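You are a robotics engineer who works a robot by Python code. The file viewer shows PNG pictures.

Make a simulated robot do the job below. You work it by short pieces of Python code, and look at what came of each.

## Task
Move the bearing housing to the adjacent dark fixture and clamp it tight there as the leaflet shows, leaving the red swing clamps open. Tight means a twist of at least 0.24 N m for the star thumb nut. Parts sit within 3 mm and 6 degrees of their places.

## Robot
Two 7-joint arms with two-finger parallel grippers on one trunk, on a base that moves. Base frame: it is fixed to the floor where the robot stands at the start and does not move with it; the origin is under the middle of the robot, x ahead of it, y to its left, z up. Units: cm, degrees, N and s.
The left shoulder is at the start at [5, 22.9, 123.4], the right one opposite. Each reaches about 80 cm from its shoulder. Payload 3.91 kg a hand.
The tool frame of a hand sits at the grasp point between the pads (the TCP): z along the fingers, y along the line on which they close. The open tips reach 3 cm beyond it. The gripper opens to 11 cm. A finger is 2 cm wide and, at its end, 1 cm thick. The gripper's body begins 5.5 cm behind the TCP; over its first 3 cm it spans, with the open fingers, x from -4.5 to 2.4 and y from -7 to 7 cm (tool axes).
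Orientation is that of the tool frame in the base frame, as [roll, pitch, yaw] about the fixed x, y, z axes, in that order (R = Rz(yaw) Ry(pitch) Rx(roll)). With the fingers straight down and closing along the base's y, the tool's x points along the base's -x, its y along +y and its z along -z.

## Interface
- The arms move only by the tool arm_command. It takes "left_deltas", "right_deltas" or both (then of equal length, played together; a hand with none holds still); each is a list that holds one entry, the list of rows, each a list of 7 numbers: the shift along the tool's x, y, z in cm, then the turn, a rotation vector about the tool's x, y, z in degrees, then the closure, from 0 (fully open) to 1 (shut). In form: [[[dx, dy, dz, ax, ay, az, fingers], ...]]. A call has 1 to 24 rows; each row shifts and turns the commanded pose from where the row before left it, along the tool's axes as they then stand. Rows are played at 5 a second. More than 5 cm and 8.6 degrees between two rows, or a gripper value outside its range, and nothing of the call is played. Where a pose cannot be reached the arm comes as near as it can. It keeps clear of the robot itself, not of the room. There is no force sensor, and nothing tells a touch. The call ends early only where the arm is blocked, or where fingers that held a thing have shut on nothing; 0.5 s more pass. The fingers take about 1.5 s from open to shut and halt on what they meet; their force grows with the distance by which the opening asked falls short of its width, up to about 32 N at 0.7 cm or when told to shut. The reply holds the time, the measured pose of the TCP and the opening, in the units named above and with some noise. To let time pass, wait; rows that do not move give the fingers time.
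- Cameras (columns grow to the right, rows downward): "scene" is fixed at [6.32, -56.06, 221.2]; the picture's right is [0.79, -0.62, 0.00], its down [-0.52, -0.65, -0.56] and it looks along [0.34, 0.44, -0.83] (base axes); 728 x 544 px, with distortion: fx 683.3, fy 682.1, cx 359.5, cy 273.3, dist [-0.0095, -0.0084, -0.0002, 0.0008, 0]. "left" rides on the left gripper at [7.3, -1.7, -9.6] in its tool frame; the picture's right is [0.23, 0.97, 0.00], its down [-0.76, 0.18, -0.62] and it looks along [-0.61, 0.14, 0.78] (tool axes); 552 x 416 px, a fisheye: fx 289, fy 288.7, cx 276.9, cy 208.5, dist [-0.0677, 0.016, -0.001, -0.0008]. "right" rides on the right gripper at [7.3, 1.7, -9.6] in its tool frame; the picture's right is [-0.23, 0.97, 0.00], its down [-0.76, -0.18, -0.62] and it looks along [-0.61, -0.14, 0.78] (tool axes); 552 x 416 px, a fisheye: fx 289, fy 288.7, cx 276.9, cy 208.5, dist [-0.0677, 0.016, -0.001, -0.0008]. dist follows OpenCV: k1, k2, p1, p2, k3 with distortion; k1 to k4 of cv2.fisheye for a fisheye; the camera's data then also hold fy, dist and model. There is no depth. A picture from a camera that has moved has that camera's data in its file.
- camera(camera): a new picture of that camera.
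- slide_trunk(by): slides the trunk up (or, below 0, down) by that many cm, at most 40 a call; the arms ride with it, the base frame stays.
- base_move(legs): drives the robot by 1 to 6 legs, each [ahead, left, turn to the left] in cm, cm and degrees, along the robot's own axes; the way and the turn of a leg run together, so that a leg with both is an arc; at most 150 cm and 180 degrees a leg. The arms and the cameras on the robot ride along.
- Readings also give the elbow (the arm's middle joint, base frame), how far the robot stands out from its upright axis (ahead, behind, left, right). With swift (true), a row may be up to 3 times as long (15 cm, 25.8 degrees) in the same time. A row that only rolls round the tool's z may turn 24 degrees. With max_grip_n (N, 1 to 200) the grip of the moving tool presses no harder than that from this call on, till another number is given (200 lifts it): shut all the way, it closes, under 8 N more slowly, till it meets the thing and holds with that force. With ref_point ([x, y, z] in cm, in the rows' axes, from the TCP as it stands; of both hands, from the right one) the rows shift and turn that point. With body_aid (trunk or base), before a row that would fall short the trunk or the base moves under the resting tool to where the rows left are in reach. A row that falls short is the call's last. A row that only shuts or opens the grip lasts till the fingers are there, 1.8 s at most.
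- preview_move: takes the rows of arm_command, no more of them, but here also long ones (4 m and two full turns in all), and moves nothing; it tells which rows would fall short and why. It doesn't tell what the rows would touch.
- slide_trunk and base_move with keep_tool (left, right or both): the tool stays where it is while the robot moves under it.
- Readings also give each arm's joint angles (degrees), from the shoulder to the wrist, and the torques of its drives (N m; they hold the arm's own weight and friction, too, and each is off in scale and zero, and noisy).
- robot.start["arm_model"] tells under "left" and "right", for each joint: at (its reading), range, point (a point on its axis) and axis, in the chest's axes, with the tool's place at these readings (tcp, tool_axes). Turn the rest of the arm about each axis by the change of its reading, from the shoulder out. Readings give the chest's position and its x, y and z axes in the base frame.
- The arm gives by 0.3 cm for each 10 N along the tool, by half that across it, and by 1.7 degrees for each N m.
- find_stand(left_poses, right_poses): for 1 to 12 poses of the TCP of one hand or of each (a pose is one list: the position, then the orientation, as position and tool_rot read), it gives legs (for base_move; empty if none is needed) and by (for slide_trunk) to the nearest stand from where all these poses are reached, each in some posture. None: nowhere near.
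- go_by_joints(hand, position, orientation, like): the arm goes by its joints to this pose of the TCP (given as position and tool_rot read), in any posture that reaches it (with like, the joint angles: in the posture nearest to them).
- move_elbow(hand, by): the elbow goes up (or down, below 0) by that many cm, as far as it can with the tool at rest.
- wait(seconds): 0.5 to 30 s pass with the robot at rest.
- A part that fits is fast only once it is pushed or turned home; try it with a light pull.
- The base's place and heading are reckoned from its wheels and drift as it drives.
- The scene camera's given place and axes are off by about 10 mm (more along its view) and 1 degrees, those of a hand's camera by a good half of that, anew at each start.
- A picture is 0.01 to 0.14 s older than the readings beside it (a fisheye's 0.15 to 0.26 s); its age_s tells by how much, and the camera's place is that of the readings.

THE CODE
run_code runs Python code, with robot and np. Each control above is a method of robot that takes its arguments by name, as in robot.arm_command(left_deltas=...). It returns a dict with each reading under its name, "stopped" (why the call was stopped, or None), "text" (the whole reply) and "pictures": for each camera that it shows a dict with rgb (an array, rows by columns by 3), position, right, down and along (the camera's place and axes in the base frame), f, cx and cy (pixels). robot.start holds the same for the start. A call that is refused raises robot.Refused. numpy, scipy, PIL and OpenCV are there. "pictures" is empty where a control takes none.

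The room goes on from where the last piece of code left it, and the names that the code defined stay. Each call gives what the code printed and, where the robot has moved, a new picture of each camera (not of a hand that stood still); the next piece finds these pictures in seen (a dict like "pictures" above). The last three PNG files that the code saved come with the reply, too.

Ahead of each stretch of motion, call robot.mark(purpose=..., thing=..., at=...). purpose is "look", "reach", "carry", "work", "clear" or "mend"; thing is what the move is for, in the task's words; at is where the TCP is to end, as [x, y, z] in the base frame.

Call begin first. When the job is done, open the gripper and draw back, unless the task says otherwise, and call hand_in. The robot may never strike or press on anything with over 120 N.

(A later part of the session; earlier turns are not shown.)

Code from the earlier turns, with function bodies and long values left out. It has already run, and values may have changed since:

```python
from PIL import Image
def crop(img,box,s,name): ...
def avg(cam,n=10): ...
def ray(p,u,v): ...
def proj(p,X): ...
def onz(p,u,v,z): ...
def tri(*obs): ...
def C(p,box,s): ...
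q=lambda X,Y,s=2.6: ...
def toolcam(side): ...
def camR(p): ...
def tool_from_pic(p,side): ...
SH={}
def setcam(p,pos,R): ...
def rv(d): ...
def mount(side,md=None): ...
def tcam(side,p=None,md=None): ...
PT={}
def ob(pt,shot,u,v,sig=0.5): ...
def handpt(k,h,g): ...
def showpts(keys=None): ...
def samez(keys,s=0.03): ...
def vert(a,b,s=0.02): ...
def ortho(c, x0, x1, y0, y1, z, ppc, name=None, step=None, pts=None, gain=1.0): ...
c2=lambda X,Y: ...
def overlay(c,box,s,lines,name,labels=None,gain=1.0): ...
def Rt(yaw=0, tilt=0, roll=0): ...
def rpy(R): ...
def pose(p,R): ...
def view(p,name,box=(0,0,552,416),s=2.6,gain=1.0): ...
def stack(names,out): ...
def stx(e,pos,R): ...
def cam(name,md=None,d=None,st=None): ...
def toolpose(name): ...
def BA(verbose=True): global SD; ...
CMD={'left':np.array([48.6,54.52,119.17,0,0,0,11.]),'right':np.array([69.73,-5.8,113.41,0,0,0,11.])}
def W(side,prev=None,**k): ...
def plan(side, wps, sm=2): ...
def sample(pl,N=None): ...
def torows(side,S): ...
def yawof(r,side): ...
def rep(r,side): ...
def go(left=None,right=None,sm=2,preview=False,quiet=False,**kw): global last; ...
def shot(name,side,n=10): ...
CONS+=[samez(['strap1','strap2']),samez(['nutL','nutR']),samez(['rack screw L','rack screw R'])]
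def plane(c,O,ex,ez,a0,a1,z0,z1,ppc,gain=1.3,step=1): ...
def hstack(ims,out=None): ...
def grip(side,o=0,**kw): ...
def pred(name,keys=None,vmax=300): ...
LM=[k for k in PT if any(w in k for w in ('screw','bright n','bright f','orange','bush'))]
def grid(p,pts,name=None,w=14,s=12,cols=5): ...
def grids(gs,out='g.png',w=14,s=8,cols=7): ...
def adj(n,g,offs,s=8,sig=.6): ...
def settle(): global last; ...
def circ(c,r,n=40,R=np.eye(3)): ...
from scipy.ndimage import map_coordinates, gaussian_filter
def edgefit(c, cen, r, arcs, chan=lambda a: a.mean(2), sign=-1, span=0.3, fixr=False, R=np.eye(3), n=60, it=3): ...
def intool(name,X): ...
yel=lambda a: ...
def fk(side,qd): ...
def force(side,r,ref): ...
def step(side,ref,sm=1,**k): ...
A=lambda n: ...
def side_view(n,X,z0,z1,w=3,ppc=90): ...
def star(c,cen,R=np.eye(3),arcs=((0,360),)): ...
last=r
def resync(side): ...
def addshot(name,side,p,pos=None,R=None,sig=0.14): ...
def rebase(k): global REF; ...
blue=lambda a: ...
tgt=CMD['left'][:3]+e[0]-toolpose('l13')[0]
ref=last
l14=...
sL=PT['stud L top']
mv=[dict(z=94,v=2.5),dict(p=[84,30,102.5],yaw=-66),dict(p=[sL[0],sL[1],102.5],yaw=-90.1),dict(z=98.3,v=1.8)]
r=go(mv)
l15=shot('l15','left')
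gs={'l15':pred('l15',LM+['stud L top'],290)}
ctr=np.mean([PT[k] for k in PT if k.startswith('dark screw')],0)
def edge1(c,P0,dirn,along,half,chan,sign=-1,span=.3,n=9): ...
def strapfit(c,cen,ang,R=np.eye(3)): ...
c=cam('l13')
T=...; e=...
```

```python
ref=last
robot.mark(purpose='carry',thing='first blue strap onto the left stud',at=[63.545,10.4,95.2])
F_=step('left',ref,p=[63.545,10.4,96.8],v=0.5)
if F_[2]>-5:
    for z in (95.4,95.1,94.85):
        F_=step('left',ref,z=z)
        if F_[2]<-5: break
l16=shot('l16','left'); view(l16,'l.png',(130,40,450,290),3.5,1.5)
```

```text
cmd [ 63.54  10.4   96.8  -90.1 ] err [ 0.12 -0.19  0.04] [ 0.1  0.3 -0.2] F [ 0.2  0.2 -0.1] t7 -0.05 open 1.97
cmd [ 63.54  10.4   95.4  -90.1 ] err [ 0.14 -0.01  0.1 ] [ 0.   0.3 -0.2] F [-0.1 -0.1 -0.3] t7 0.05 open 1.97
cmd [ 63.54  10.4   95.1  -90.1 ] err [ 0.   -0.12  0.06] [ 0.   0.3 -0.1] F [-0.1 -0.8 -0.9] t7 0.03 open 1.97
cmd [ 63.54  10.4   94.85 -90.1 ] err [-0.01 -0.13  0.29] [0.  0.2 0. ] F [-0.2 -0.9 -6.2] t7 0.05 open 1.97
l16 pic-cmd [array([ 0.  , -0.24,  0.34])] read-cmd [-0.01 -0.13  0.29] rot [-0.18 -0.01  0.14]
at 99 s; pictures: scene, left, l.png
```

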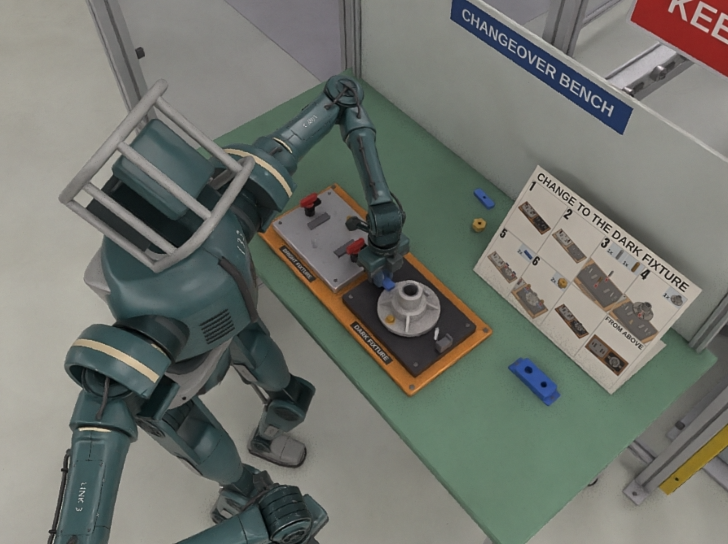

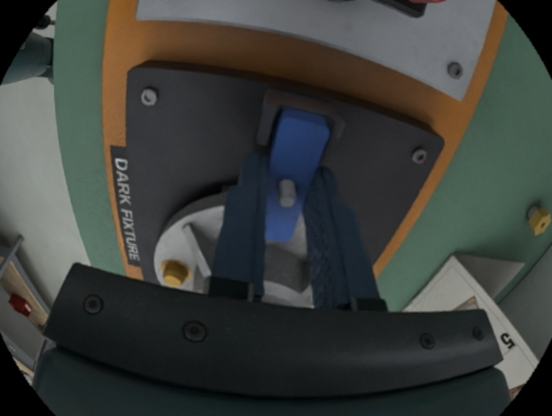

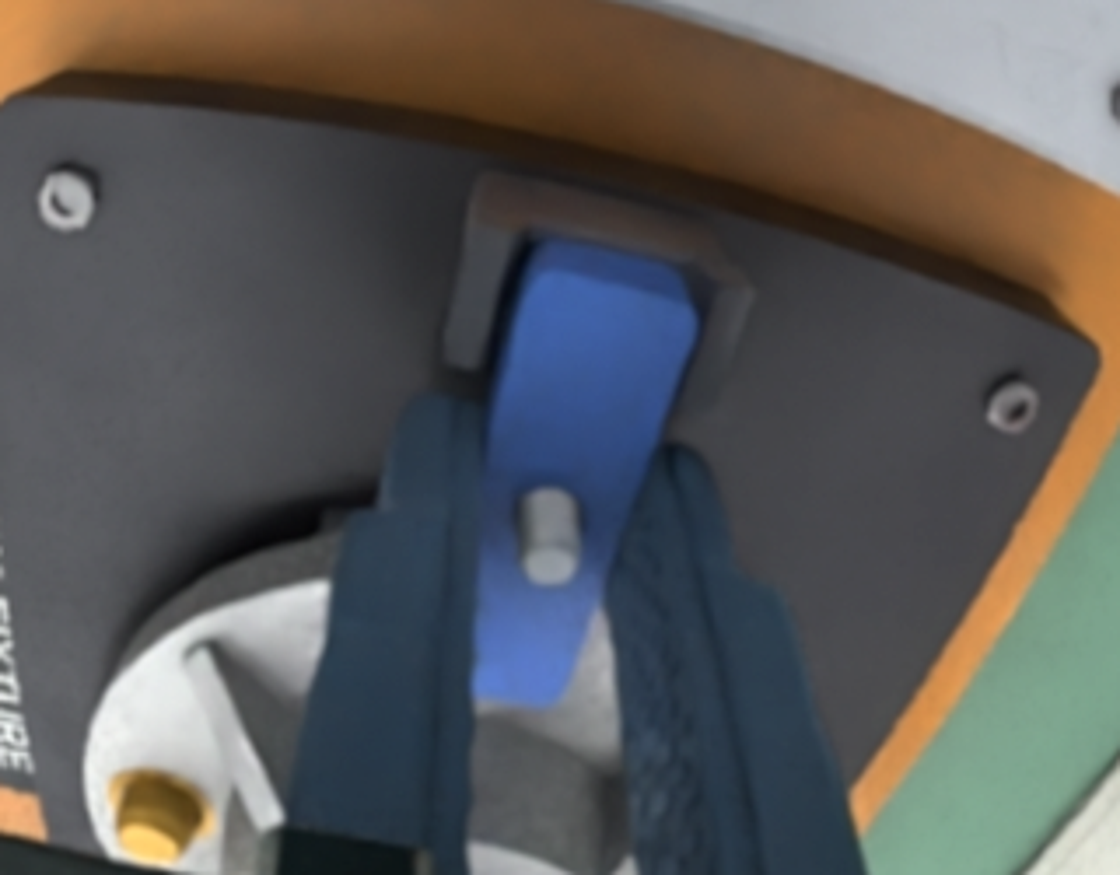

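```python
robot.mark(purpose='clear',thing='first blue strap',at=[63.5,10.4,101])
r=go([dict(z=95.1,n=1),dict(o=3.6,n=2)],sm=0,quiet=True)
l17=shot('l17','left')
p2=PT['strap2']; print(p2)
robot.mark(purpose='reach',thing='second blue strap',at=[float(p2[0])-1,float(p2[1]),94])
mv=[dict(z=101,v=3),dict(p=[75,14,103],yaw=-62,tilt=3,o=5),dict(p=[p2[0]-4,p2[1],99.5],yaw=-12,tilt=10,o=8.4),dict(p=[p2[0]-1,p2[1],94],yaw=-7,v=2.5)]
go(mv,preview=True); r=go(mv); settle(); l18=shot('l18','left')
c=cam('l18'); e=edgefit(c,p2,0.44,[(0,360)],sign=1,span=.4); print(e,toolpose('l18')[0])
ortho(c,91,109,6,22,p2[2],60,'l.png',1,gain=1.4)
```

```text
l17 pic-cmd [array([ 0.27, -0.05, -0.01])] read-cmd [ 0.05 -0.07  0.04] rot [-0.23  0.    0.11]
[102.65679565  15.94356991  87.09158569]
16 every row is in reach
left cmd [101.66  15.94  94.    -7.    10.     0.     8.4 ] err [-0.03 -0.27  0.06] [ 0.1 -0.  -0.2] open 8.42 
   q [67.1, 74.8, -81.3, 54.8, 87.3, -67.2, 35.4] tq [7.85, 5.79, 5.13, -0.12, -0.19, 0.1, 0.07] stop None
l18 pic-cmd [array([ 0.13, -0.01, -0.03])] read-cmd [ 0.   -0.23 -0.12] rot [-0.26  0.06  0.07]
(array([102.819,  16.072,  87.092]), 0.421, 0.015) [101.72432177  15.82078042  93.92603445]
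at 104 s; pictures: scene, left, l.png
```

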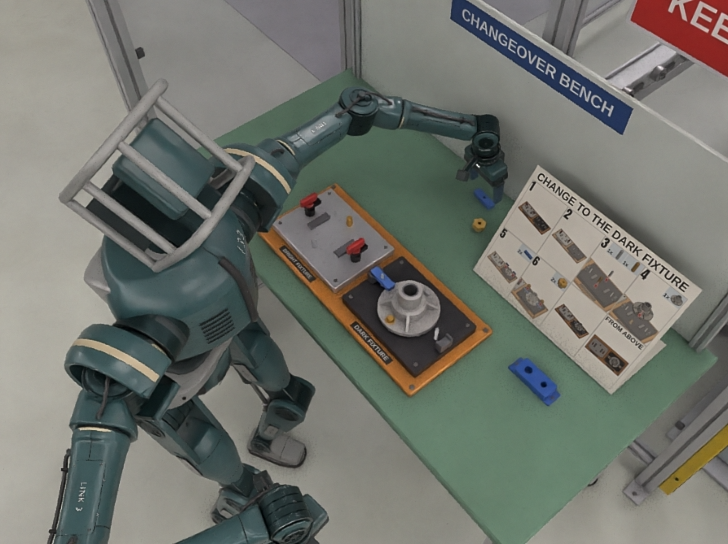

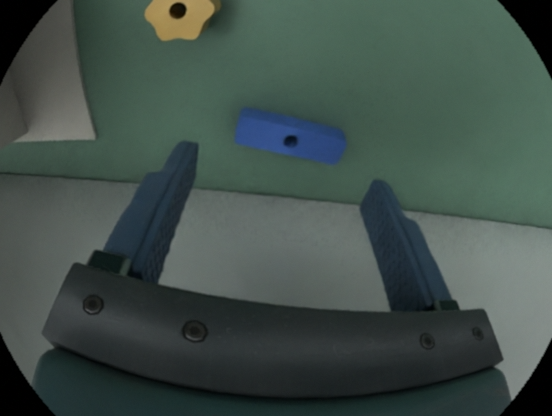

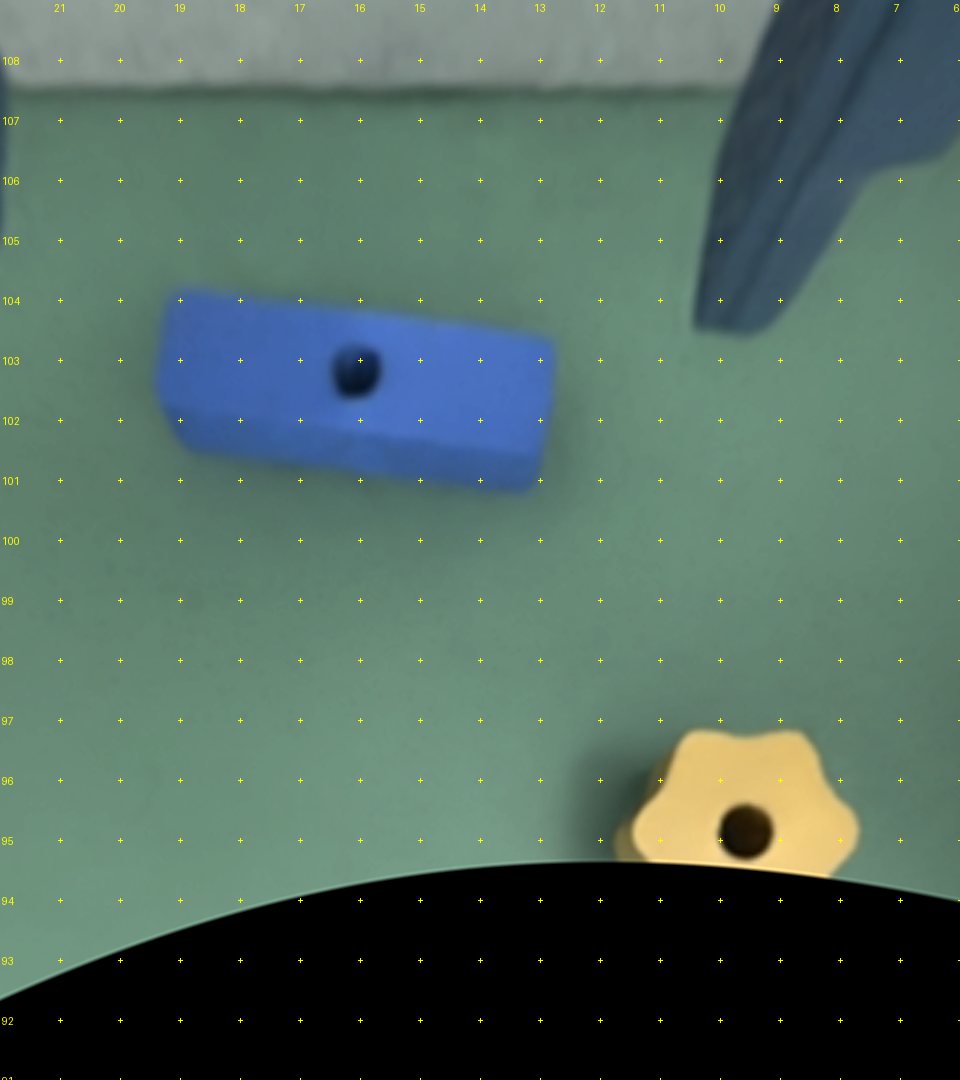

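```python
ob('strap2','l18',*proj(c,e[0])[0],0.4)
en=edgefit(c,[95,10,88.34],0.42,[(0,360)],sign=1,span=.3); print(en,star(c,en[0],arcs=((-95,95),))); ob('nutL','l18',*proj(c,en[0])[0],0.4)
robot.mark(purpose='reach',thing='second blue strap',at=[102.28,16.25,89.33])
ref=last
r=go([dict(p=[102.1,16.25,91],yaw=-7.8,o=8.2,v=2),dict(p=[102.28,16.25,89.33],v=1.0)],sm=1.5); print(force('left',r,ref))
R10=Rt(0,10).T@Rt(0,0)   # level frame in the tool's axes
pa=avg('left',4); T=tcam('left',pa); e=edgefit(T,R10@[-0.48,0,2.15],0.44,[(0,360)],sign=1,span=.35,R=R10); print(R10.T@e[0],e[1:])
if np.hypot(*(R10.T@e[0]-[-.48,0,0])[:2])<0.35 and e[2]<0.03 and 0.38<e[1]<0.5:
    r=grip('left'); l19=shot('l19','left')
    e=edgefit(tcam('left',l19),R10@[-0.48,0,2.15],0.44,[(0,360)],sign=1,span=.35,R=R10); print(R10.T@e[0],e[1:])
    hstack([Image.fromarray(np.clip(p['rgb']*1.5,0,255).astype(np.uint8)).crop((185,125,385,245)).resize((800,480),Image.BICUBIC) for p in (pa,l19)],'l.png')
```

```text
(array([94.962, 10.039, 88.34 ]), 0.415, 0.003) {'r': 1.577, 'off': [-0.007, 0.007], 'amp': 0.136, 'lobe': -29.8}
left cmd [102.28  16.25  89.33  -7.8   10.     0.     8.2 ] err [-0.11 -0.14  0.02] [ 0.1 -0.1 -0.3] open 8.11 
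   q [61.1, 70.2, -81.1, 46.9, 90.6, -61.3, 30.7] tq [8.58, 6.62, 4.04, -0.47, -0.13, 0.13, 0.02] stop None
[ 1.   0.6 -1.7]
[-0.37907397 -0.06        2.14983532] (0.43, 0.011)
left cmd [102.28  16.25  89.33  -7.8   10.     0.     0.  ] err [-0.11 -0.15  0.02] [ 0.1 -0.  -0.3] open 6.55 
   q [61.1, 70.2, -81.1, 46.9, 90.5, -61.3, 30.7] tq [8.78, 6.61, 4.28, -0.36, -0.08, 0.11, -0.04] stop None
l19 pic-cmd [array([ 0.17, -0.05,  0.11])] read-cmd [-0.11 -0.15  0.02] rot [-0.17 -0.06  0.11]
[-0.4379293  -0.029       2.14961181] (0.425, 0.005)
at 107 s; pictures: scene, left, l.png
```

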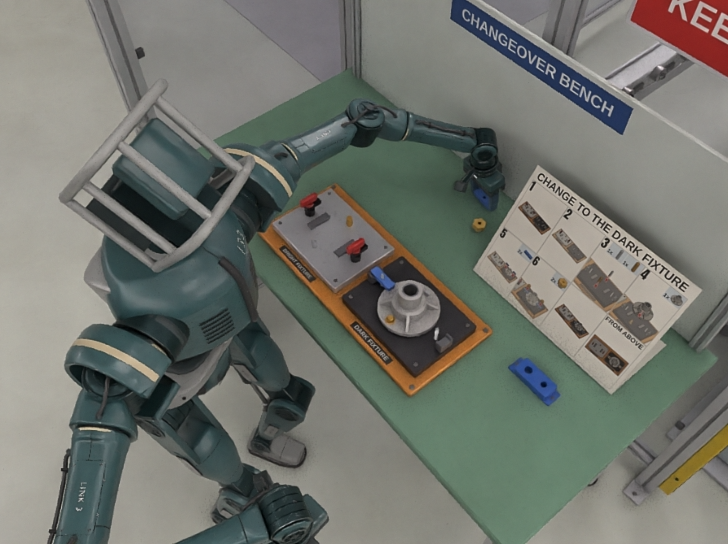

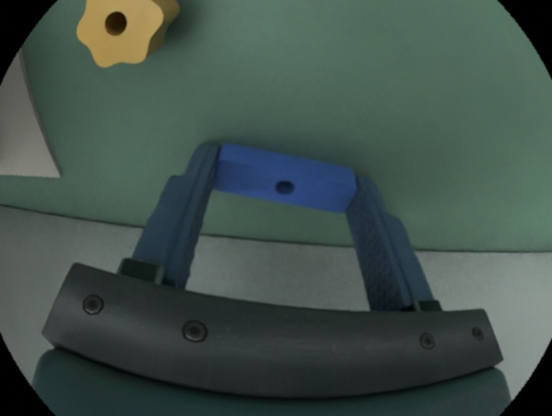

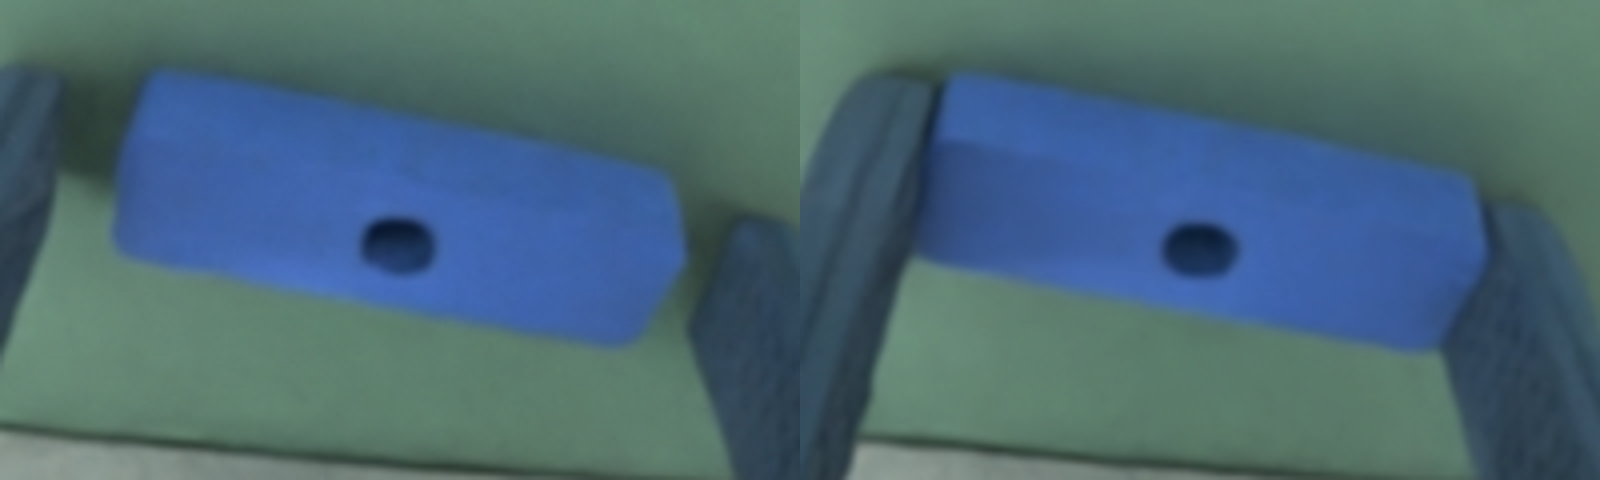

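```python
c=cam('l19'); en=edgefit(c,onz(c,115.5,23.5,88.34),0.42,[(0,360)],sign=1,span=.3); print(en,star(c,en[0],arcs=((-110,60),))); ob('nutL','l19',*proj(c,en[0])[0],0.4)
sR=PT['stud R top']; print(sR)
robot.mark(purpose='carry',thing='second blue strap',at=[float(sR[0])-.47,float(sR[1]),98.6])
mv=[dict(d=[-0.7,0,4.5],v=2.5),dict(p=[94,16,102]),dict(p=[76,9,105.5],yaw=-3),dict(p=[sR[0]-.47,sR[1],105],yaw=-0.15),dict(z=101.5,v=2.5),dict(z=98.6,v=1.8)]
go(mv,preview=True); r=go(mv); settle(); l20=shot('l20','left')
view(l20,'l.png',(0,0,552,310),2.6,1.3)
gs={'l20':pred('l20',LM+['stud R top'],290),'l17':pred('l17',['dark screw near left','dark screw far left','bright far right','stud L top','nutL'])}; grids(gs)
```

```text
(array([94.995,  9.959, 88.34 ]), 0.433, 0.002) {'r': 1.592, 'off': [-0.004, -0.001], 'amp': 0.143, 'lobe': -29.9}
[63.49940416 -7.71650383 94.15009821]
20 every row is in reach
left cmd [63.03 -7.72 98.6  -0.15 10.    0.    0.  ] err [ 0.24 -0.09 -0.04] [-0.  -0.3 -0.1] open 6.55 
   q [73.1, 47.1, -80.7, 108.0, 69.7, -95.4, 120.6] tq [11.65, 1.03, 6.08, 1.44, -0.23, -0.06, 0.01] stop None
l20 pic-cmd [array([0.24, 0.02, 0.01])] read-cmd [ 0.23 -0.09 -0.06] rot [-0.13  0.15  0.07]
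at 112 s; pictures: scene, left, l.png, g.png
```

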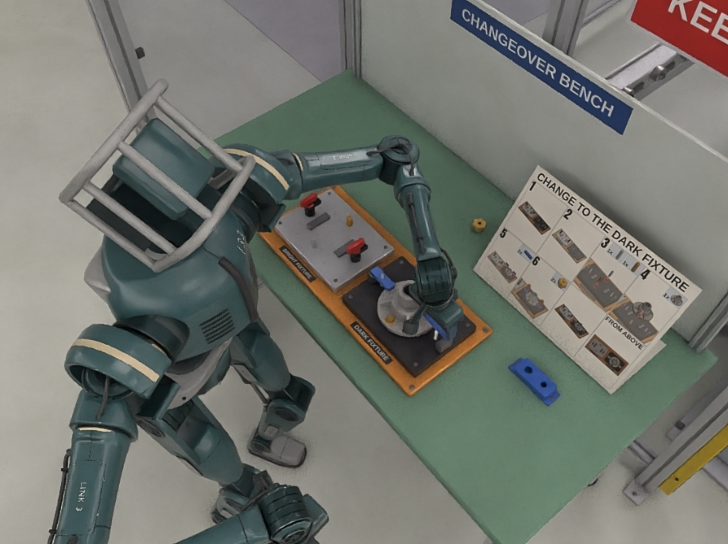

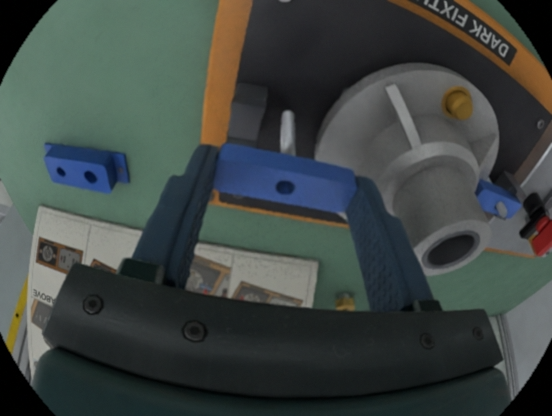

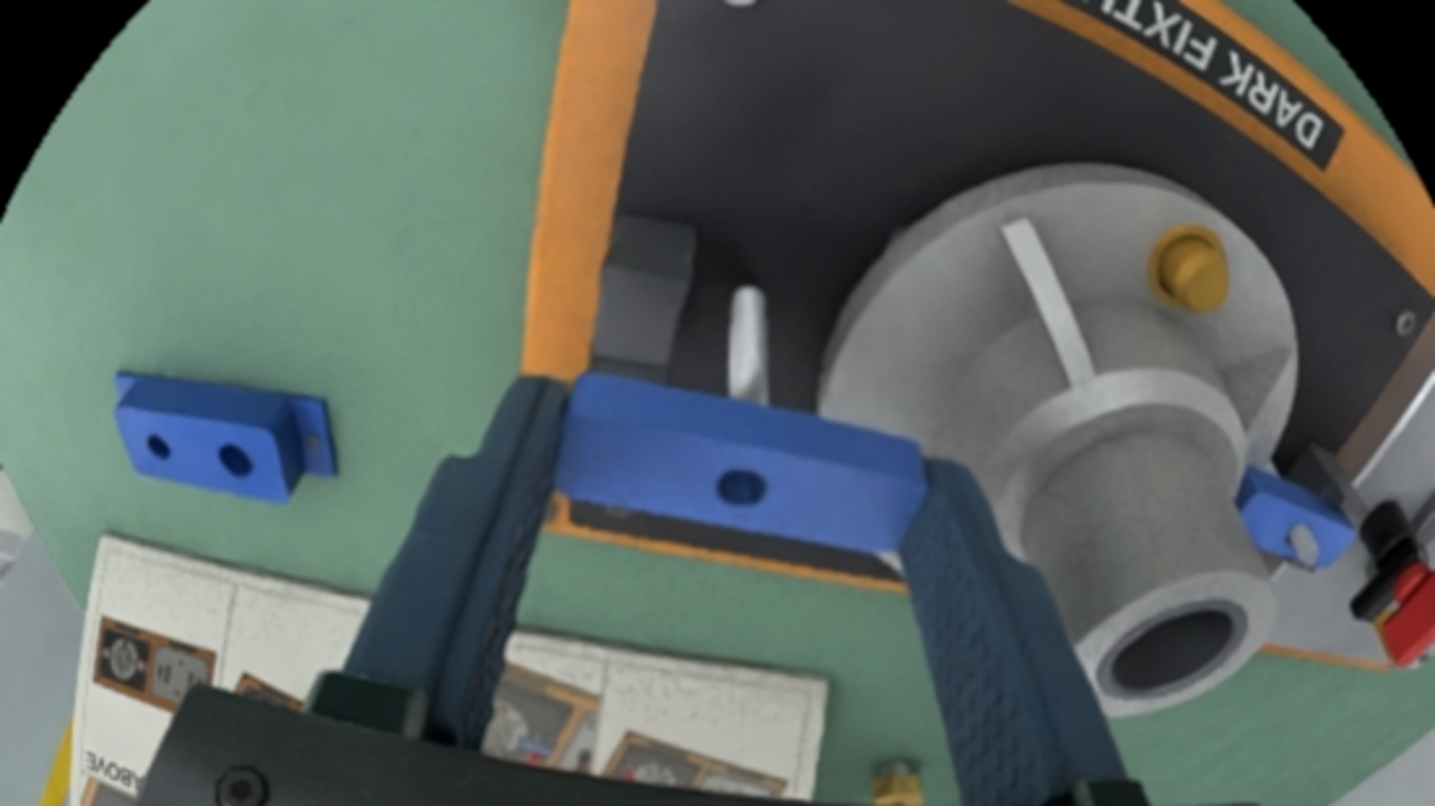

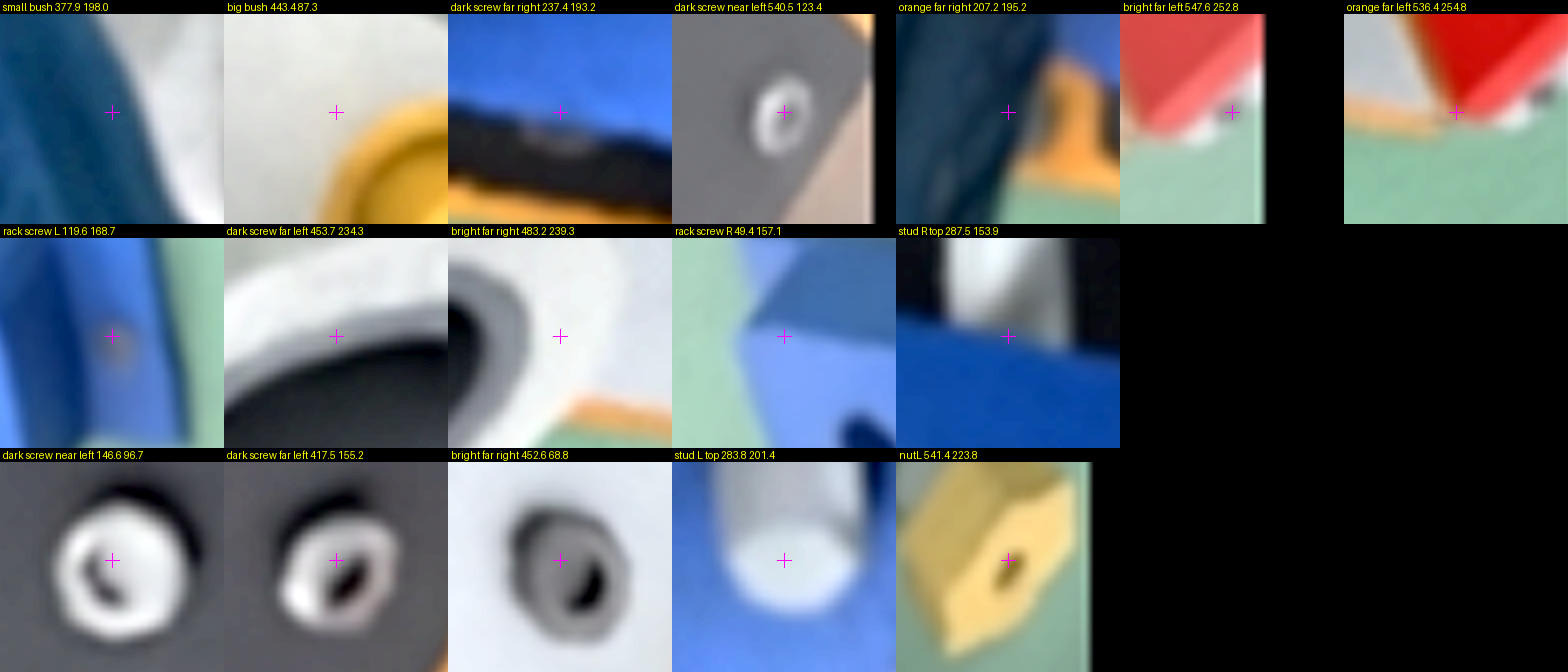

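```python
adj('l20',gs['l20'],{'dark screw near left':(-2,4),'rack screw L':(7,9)},sig=.5)
adj('l20',gs['l20'],{'dark screw far right':(-2,18)},sig=1)
adj('l17',gs['l17'],{'dark screw near left':(8,12),'dark screw far left':(3,14),'bright far right':(14,20),'stud L top':(9,9),'nutL':(1,11)},sig=.5)
c=cam('l20'); e=edgefit(c,[sR[0],sR[1],89.83],0.4,[(110,270)],span=.3,fixr=True); print('stud base',e); ob('stud R base','l20',*proj(c,e[0])[0],0.6)
for n in ('r5','r8'):
    for k in ('stud R','stud L'):
        c=cam(n); X=PT[k+' top'].copy(); X[2]=89.83; d=c['position']-X; a=np.degrees(np.arctan2(d[1],d[0]))
        e=edgefit(c,X,0.4,[(a-80,a+80)],span=.3,fixr=True); print(n,k,e); ob(k+' base',n,*proj(c,e[0])[0],0.6)
CONS+=[samez(['stud R base','stud L base','big bush'],0.04),samez(['stud R top','stud L top'],0.02)]
BA(False); showpts(['stud R top','stud L top','stud R base','nutL','strap2'])
print(toolpose('l20')[0],SH['l20']['d'].round(2)); print('stud in level tool',(R10.T@intool('l20',PT['stud R top'])).round(3),(R10.T@intool('l20',PT['stud L top'])).round(3))
print('grasp',toolpose('l19')[0],(R10.T@intool('l19',PT['strap2'])).round(3))
T=tcam('left',l20)
def box(cen,hx,hy,R,n=30):
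    t=np.linspace(-1,1,n); return np.array([np.array(cen)+R@[a*hx,b*hy,0] for a,b in [(x,s) for x in t[::3] for s in (-1,1)]+[(s,x) for x in t for s in (-1,1)]])
for z in (2.0,2.15,2.3):
    e=edgefit(T,R10@[-0.44,0,z],0.44,[(0,360)],sign=1,span=.3,R=R10); print((R10.T@e[0]).round(3),e[1:])
    far=edge1(T,e[0]+R10@[-1,0,0],R10@[-1,0,0],[0,1,0],2.6,lambda a:a[...,2]-a[...,0]); print(far.round(2))
h=R10@[-0.5,0,2.22]
overlay(T,(195,95,375,225),8,[circ(h,.44,R=R10),box(h,1,3.3,R10),box(h+R10@[0,0,1.2],1,3.3,R10),circ(intool('l20',PT['stud R top']),.35,R=R10),circ(intool('l20',PT['stud R base']),.4,R=R10)],'l.png',gain=1.5)
```

```text
stud base (array([63.682, -7.707, 89.83 ]), 0.4, 0.009)
r5 stud R (array([63.579, -7.777, 89.83 ]), 0.4, 0.01)
r5 stud L (array([63.605, 10.484, 89.83 ]), 0.4, 0.009)
r8 stud R (array([63.516, -7.797, 89.83 ]), 0.4, 0.006)
r8 stud L (array([63.566, 10.466, 89.83 ]), 0.4, 0.007)
stud R top [63.59 -7.73 94.19] [0.08 0.08 0.12]
stud L top [63.61 10.45 94.2 ] [0.07 0.07 0.12]
stud R base [63.59 -7.74 89.93] [0.08 0.08 0.12]
nutL [94.91 10.03 88.41] [0.08 0.07 0.13]
strap2 [102.72  16.02  87.14] [0.12 0.08 0.15]
[63.23019748 -7.77468752 98.57110899] [-0.03 -0.02 -0.   -0.    0.01 -0.06]
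stud in level tool [-0.367  0.054  4.384] [-0.351 18.232  4.333]
grasp [102.24833753  16.17091188  89.37161853] [-0.487 -0.082  2.228]
[-0.297 -0.049  2.   ] (0.424, 0.007)
[-0.01 -0.    0.01 -0.01 -0.01  0.   -0.01 -0.01  0.  ]
[-0.439 -0.016  2.15 ] (0.431, 0.007)
[0.01 0.   0.02 0.01 0.01 0.01 0.01 0.01 0.02]
[-0.58   0.017  2.3  ] (0.438, 0.007)
[0.04 0.02 0.03 0.02 0.02 0.03 0.02 0.03 0.03]
at 112 s; pictures: l.png
```

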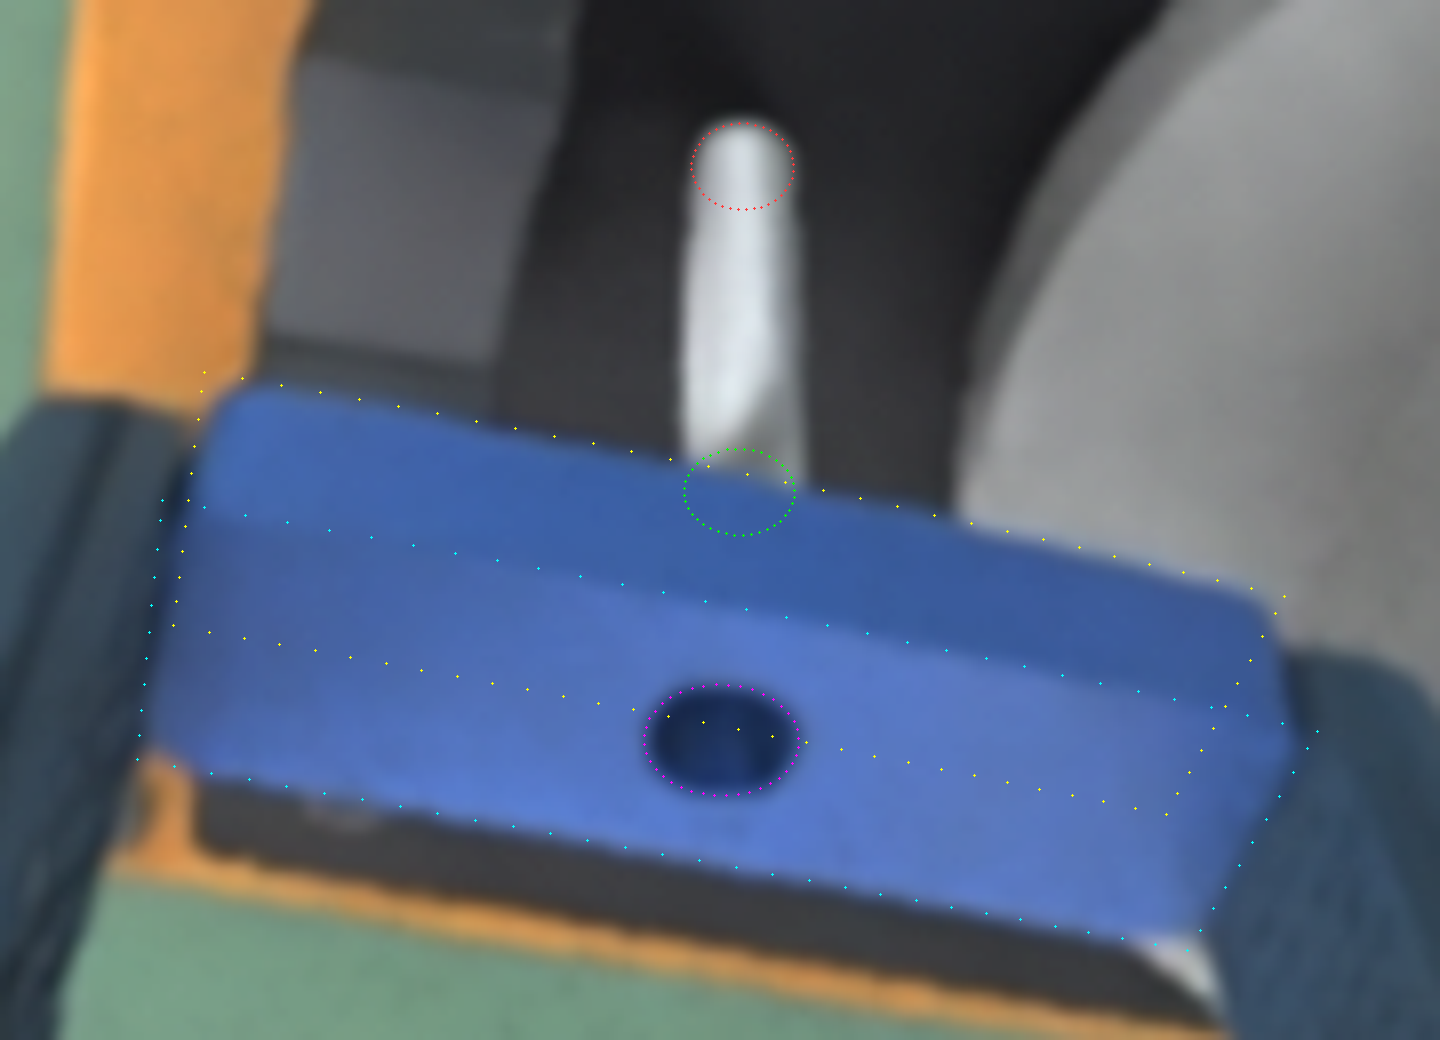

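```python
ref=last
robot.mark(purpose='carry',thing='second blue strap onto the right stud',at=[62.92,-7.655,95.3])
r=go([dict(p=[62.92,-7.655,98.1],v=0.5),dict(z=97.05,v=0.5)],sm=1,quiet=True); F_=force('left',r,ref); print(F_,np.array(r['left_position'])-CMD['left'][:3])
if F_[2]>-5:
    for z in (95.3,95.0,94.8):
        F_=step('left',ref,z=z)
        if F_[2]<-4.5: break
l21=shot('l21','left'); view(l21,'l.png',(130,40,500,290),3.5,1.5)
```

```text
[-0.9  0.2  1.4] [ 0.09  -0.095 -0.03 ]
cmd [62.92 -7.66 95.3  -0.15] err [ 0.01 -0.19  0.12] [-0.  -0.3 -0.1] F [-1.1  0.6  1.5] t7 -0.03 open 6.55
cmd [62.92 -7.66 95.   -0.15] err [ 0.   -0.19  0.41] [-0.2 -0.1 -0.3] F [-0.7 -0.5 -5.2] t7 0.07 open 6.55
l21 pic-cmd [array([ 0.21, -0.11,  0.45])] read-cmd [ 0.   -0.19  0.41] rot [-0.25 -0.02 -0.02]
at 115 s; pictures: scene, left, l.png
```

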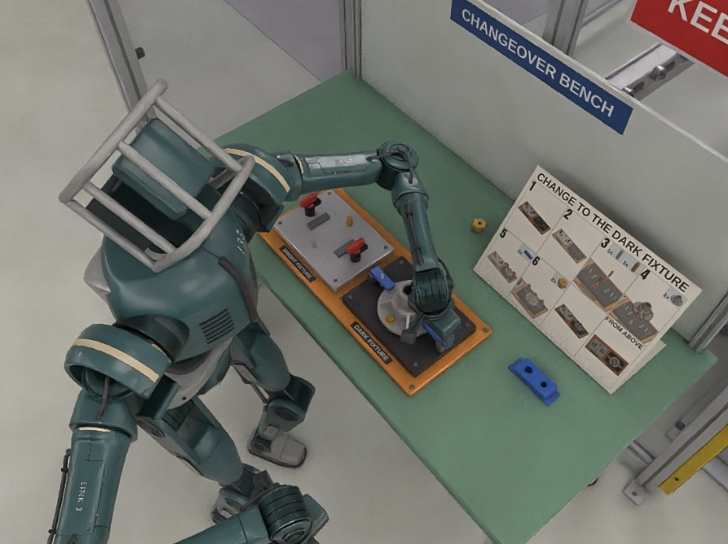

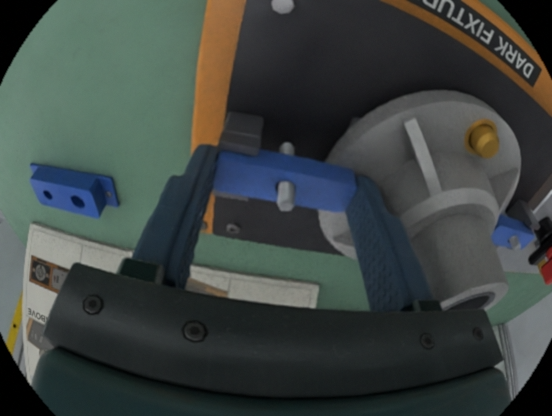

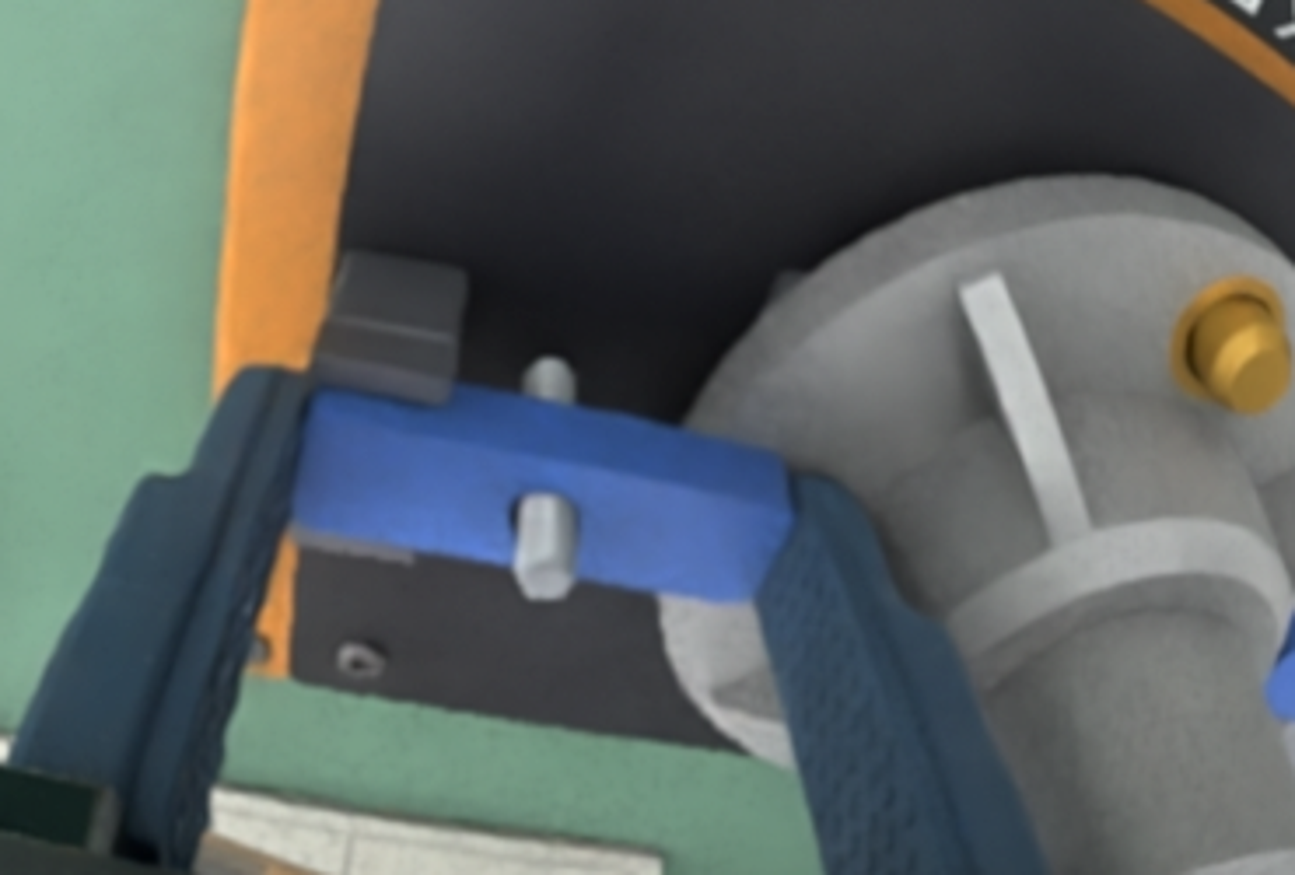

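```python
print('leaflet corners',onz(cam('l15'),*q(1153,612),85.9).round(1),onz(cam('l15'),*q(1339,650),85.9).round(1))
robot.mark(purpose='clear',thing='second blue strap',at=[62.9,-8,104])
r=go([dict(z=95.35,n=1),dict(o=7.3,n=2)],sm=0,quiet=True)
l22=shot('l22','left')
nL=PT['nutL']
mv=[dict(z=97.5,v=2),dict(p=[63,-8.2,105],v=3.5),dict(p=[77,11,106],yaw=-50,tilt=2,o=5.5),dict(p=[nL[0]-1,nL[1]+1,100],yaw=-90,tilt=0,o=4.8),dict(p=[nL[0]-.05,nL[1]+.12,93],v=2.5)]
go(mv,preview=True)
robot.mark(purpose='reach',thing='far star thumb nut',at=[float(nL[0]),float(nL[1]),93])
r=go(mv); settle(); l23=shot('l23','left')
c=cam('l23'); en=edgefit(c,nL,0.42,[(0,360)],sign=1,span=.35); print(en,star(c,en[0]),toolpose('l23')[0])
```

```text
leaflet corners [85.4  1.7 85.9] [104.    1.5  85.9]
l22 pic-cmd [array([ 0.2 , -0.11,  0.1 ])] read-cmd [ 0.08 -0.29  0.04] rot [-0.12  0.28  0.02]
19 every row is in reach
left cmd [ 94.86  10.15  93.   -90.     0.     0.     4.8 ] err [ 0.19 -0.17 -0.13] [-0.1  0.2 -0.1] open 4.93 
   q [66.4, 70.7, -79.2, 61.2, 89.2, -76.1, -38.8] tq [9.03, 5.46, 4.79, 0.33, -0.12, -0.01, 0.05] stop None
l23 pic-cmd [array([ 0.12, -0.09, -0.08])] read-cmd [ 0.18 -0.16 -0.13] rot [-0.34  0.04  0.14]
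(array([94.925,  9.986, 88.411]), 0.404, 0.009) {'r': 1.598, 'off': [-0.015, 0.04], 'amp': 0.11, 'lobe': -28.9} [95.00993113 10.02829994 92.89630045]
at 120 s; pictures: scene, left
```

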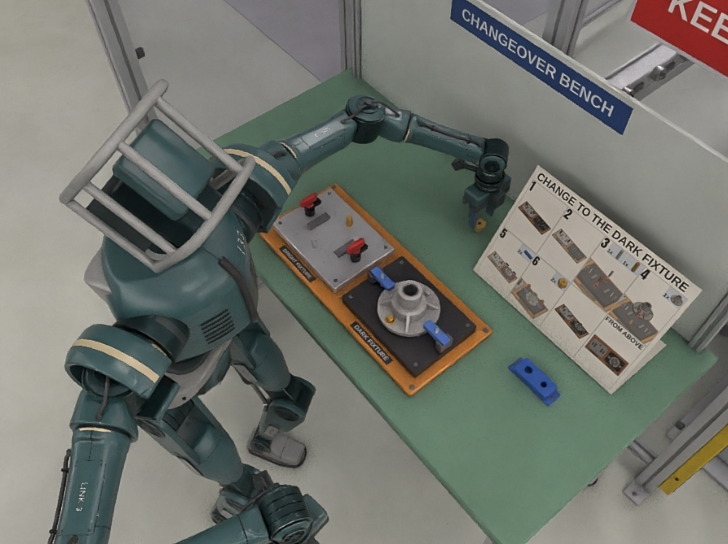

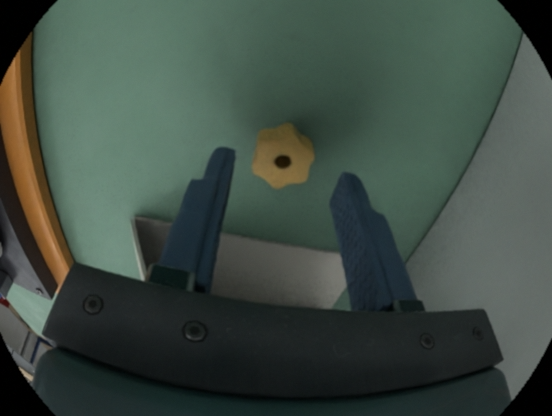

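```python
ob('nutL','l23',*proj(c,en[0])[0],0.4)
robot.mark(purpose='reach',thing='far star thumb nut',at=[94.78,10.11,89.85])
r=go([dict(p=[94.78,10.11,89.85],yaw=-89.7,v=1.4)],sm=1.5)
pa=avg('left',4); e=edgefit(tcam('left',pa),[0,0,1.4],0.41,[(0,360)],sign=1,span=.35); print(e)
if np.hypot(*e[0][:2])<0.3 and e[2]<0.03:
    r=grip('left'); l24=shot('l24','left'); e=edgefit(tcam('left',l24),[0,0,1.4],0.41,[(0,360)],sign=1,span=.35); print(e)
    sL=PT['stud L top']
    robot.mark(purpose='carry',thing='far star thumb nut',at=[float(sL[0]),float(sL[1]),99.4])
    mv=[dict(z=94,v=2.5),dict(p=[85,13,103],yaw=-68),dict(p=[sL[0]-.05,sL[1]+.05,104],yaw=35),dict(z=99.4,yaw=45,v=1.8)]
    go(mv,preview=True); r=go(mv); settle(); l25=shot('l25','left')
    view(l25,'l.png',(0,0,552,310),2.6,1.3)
    gs={'l25':pred('l25',LM+['stud L top','stud R top'],290),'l22':pred('l22',['dark screw near right','dark screw far right','rack screw L','stud R top','stud L top'])}; grids(gs)
```

```text
left cmd [ 94.78  10.11  89.85 -89.7    0.     0.     4.8 ] err [ 0.16 -0.28 -0.17] [-0.4  0.2  0. ] open 4.93 
   q [62.8, 68.6, -79.4, 58.4, 89.8, -72.2, -39.8] tq [9.06, 6.15, 4.98, 0.43, -0.06, -0.01, 0.05] stop None
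(array([-0.02 , -0.008,  1.4  ]), 0.414, 0.006)
left cmd [ 94.78  10.11  89.85 -89.7    0.     0.     0.  ] err [ 0.16 -0.27 -0.17] [-0.4  0.2  0. ] open 2.81 
   q [62.8, 68.6, -79.3, 58.4, 89.7, -72.2, -39.8] tq [9.37, 5.56, 4.88, -0.4, -0.06, -0.08, -0.03] stop None
l24 pic-cmd [array([0.09, 0.02, 0.05])] read-cmd [ 0.16 -0.27 -0.17] rot [-0.15  0.08 -0.17]
(array([-0.041,  0.045,  1.4  ]), 0.405, 0.008)
22 every row is in reach
left cmd [63.56 10.5  99.4  45.    0.    0.    0.  ] err [ 0.08 -0.3   0.08] [ 0.  -0.2  0.2] open 2.82 
   q [60.7, 84.6, -72.0, 136.6, 80.3, -84.2, 158.4] tq [4.98, 4.15, 4.89, 0.77, -0.14, 0.03, 0.0] stop None
l25 pic-cmd [array([ 0.17, -0.19,  0.07])] read-cmd [ 0.1  -0.28  0.09] rot [-0.09  0.24 -0.02]
at 127 s; pictures: scene, left, l.png, g.png
```

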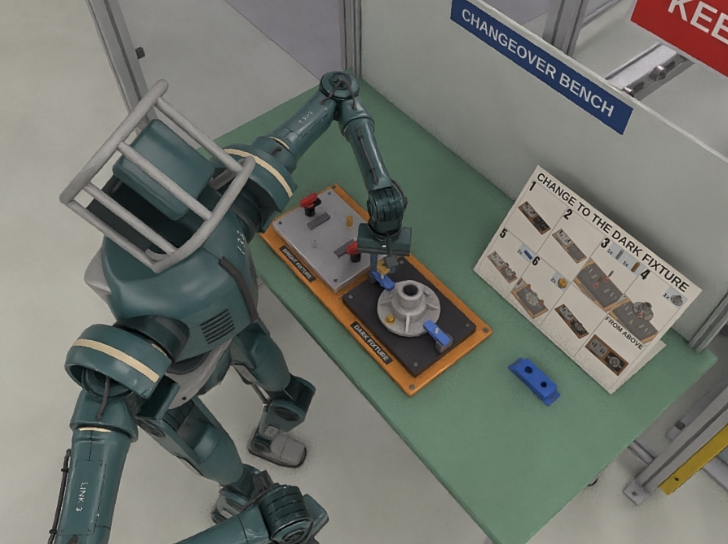

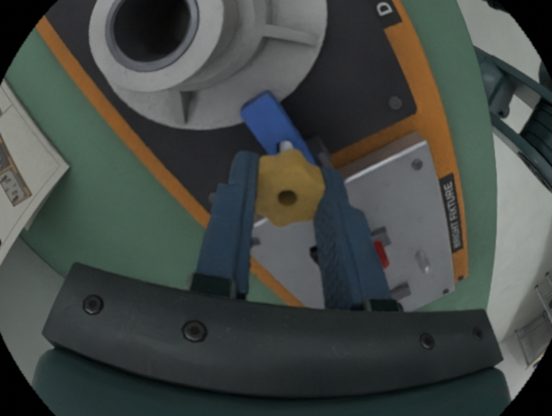

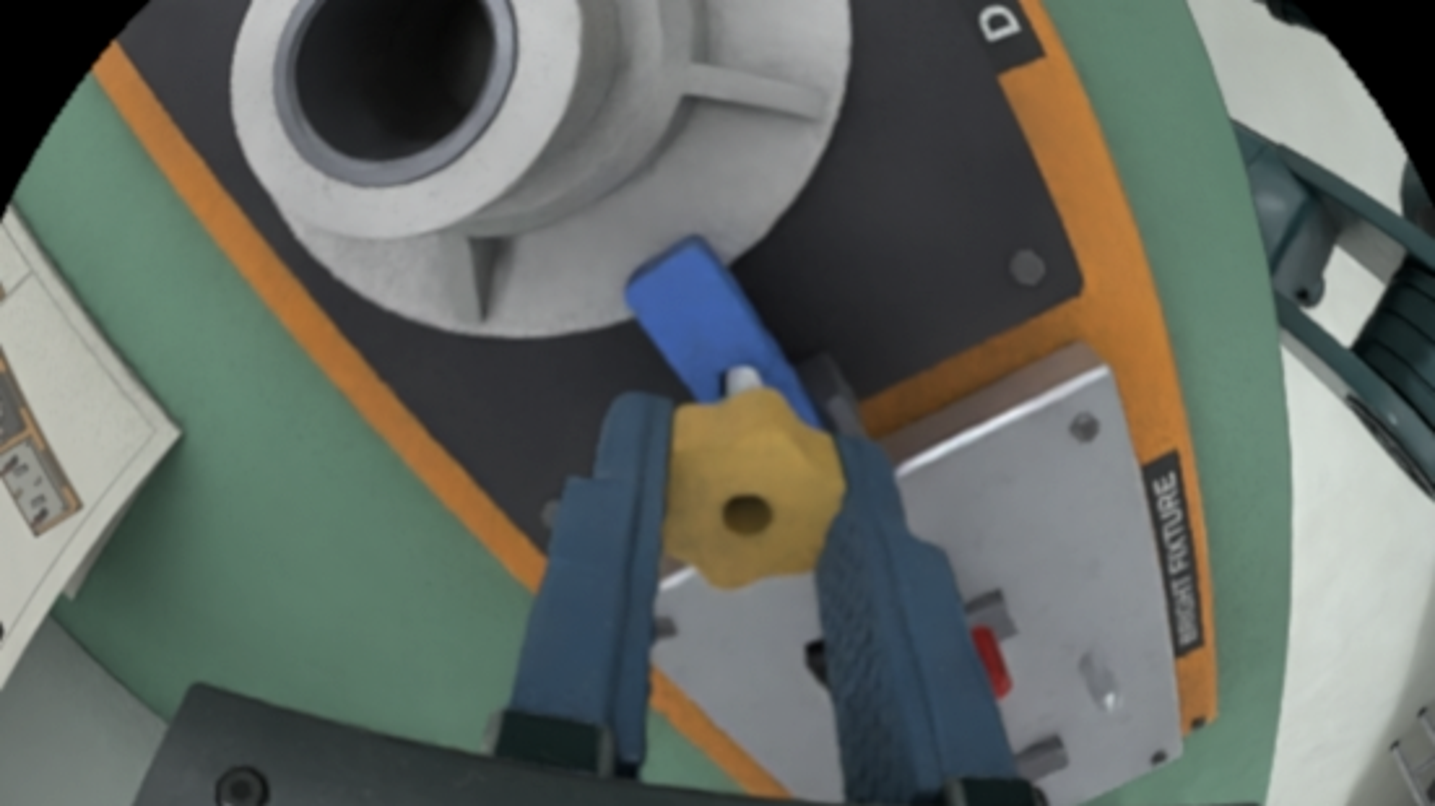

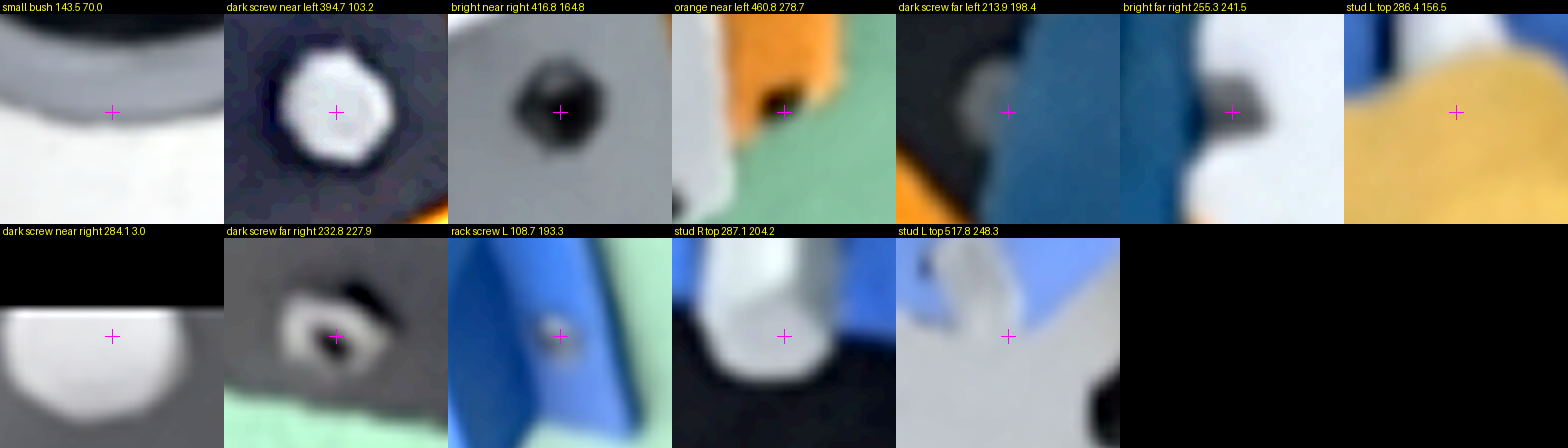

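```python
adj('l25',gs['l25'],{'dark screw near left':(0,-6),'bright near right':(0,-6),'orange near left':(-2,-5)},sig=.4)
adj('l25',gs['l25'],{'dark screw far left':(-2,-9),'bright far right':(-6,-6)},sig=.8)
adj('l22',gs['l22'],{'dark screw near right':(-16,3),'dark screw far right':(-3,-1),'rack screw L':(-2,2),'stud R top':(-15,-1)},sig=.5)
BA(False); showpts(['stud R top','stud L top','nutL'])
print(toolpose('l25')[0],SH['l25']['d'].round(2)); print('stud in tool',intool('l25',PT['stud L top']).round(3))
T=tcam('left',l25)
for z in (1.25,1.4,1.55):
    e=edgefit(T,[0,0,z],0.41,[(0,360)],sign=1,span=.3); print(e,star(T,e[0],arcs=((100,260),)))
def starline(cen,ph=0,n=72):
    a=np.linspace(0,2*np.pi,n,endpoint=False); rr=1.57+0.137*np.cos(6*(a-np.radians(ph))); return np.array(cen)+np.stack([rr*np.cos(a),rr*np.sin(a),0*a],1)
st=intool('l25',PT['stud L top'])
overlay(T,(235,120,345,240),8,[circ([0,0.03,1.35],.41),starline([0,0.03,1.35]),starline([0,0.03,2.75]),circ(st,.35),circ(st+[0,0,1.1],.4)],'l.png',gain=1.5)
```

```text
stud R top [63.59 -7.76 94.18] [0.06 0.06 0.11]
stud L top [63.62 10.43 94.19] [0.06 0.06 0.11]
nutL [94.91 10.02 88.41] [0.07 0.07 0.13]
[63.71825331 10.29251353 99.50118161] [ 0.02  0.03  0.02  0.03 -0.    0.04]
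stud in tool [-0.044  0.157  5.311]
(array([0.063, 0.024, 1.25 ]), 0.41, 0.005) {'r': 1.343, 'off': [-0.227, 0.043], 'amp': 0.1, 'lobe': -0.7}
(array([-0.043,  0.057,  1.4  ]), 0.416, 0.005) {'r': 1.361, 'off': [-0.236, 0.043], 'amp': 0.103, 'lobe': -0.8}
(array([-0.149,  0.089,  1.55 ]), 0.422, 0.006) {'r': 1.384, 'off': [-0.236, 0.043], 'amp': 0.104, 'lobe': -0.8}
at 127 s; pictures: l.png
```

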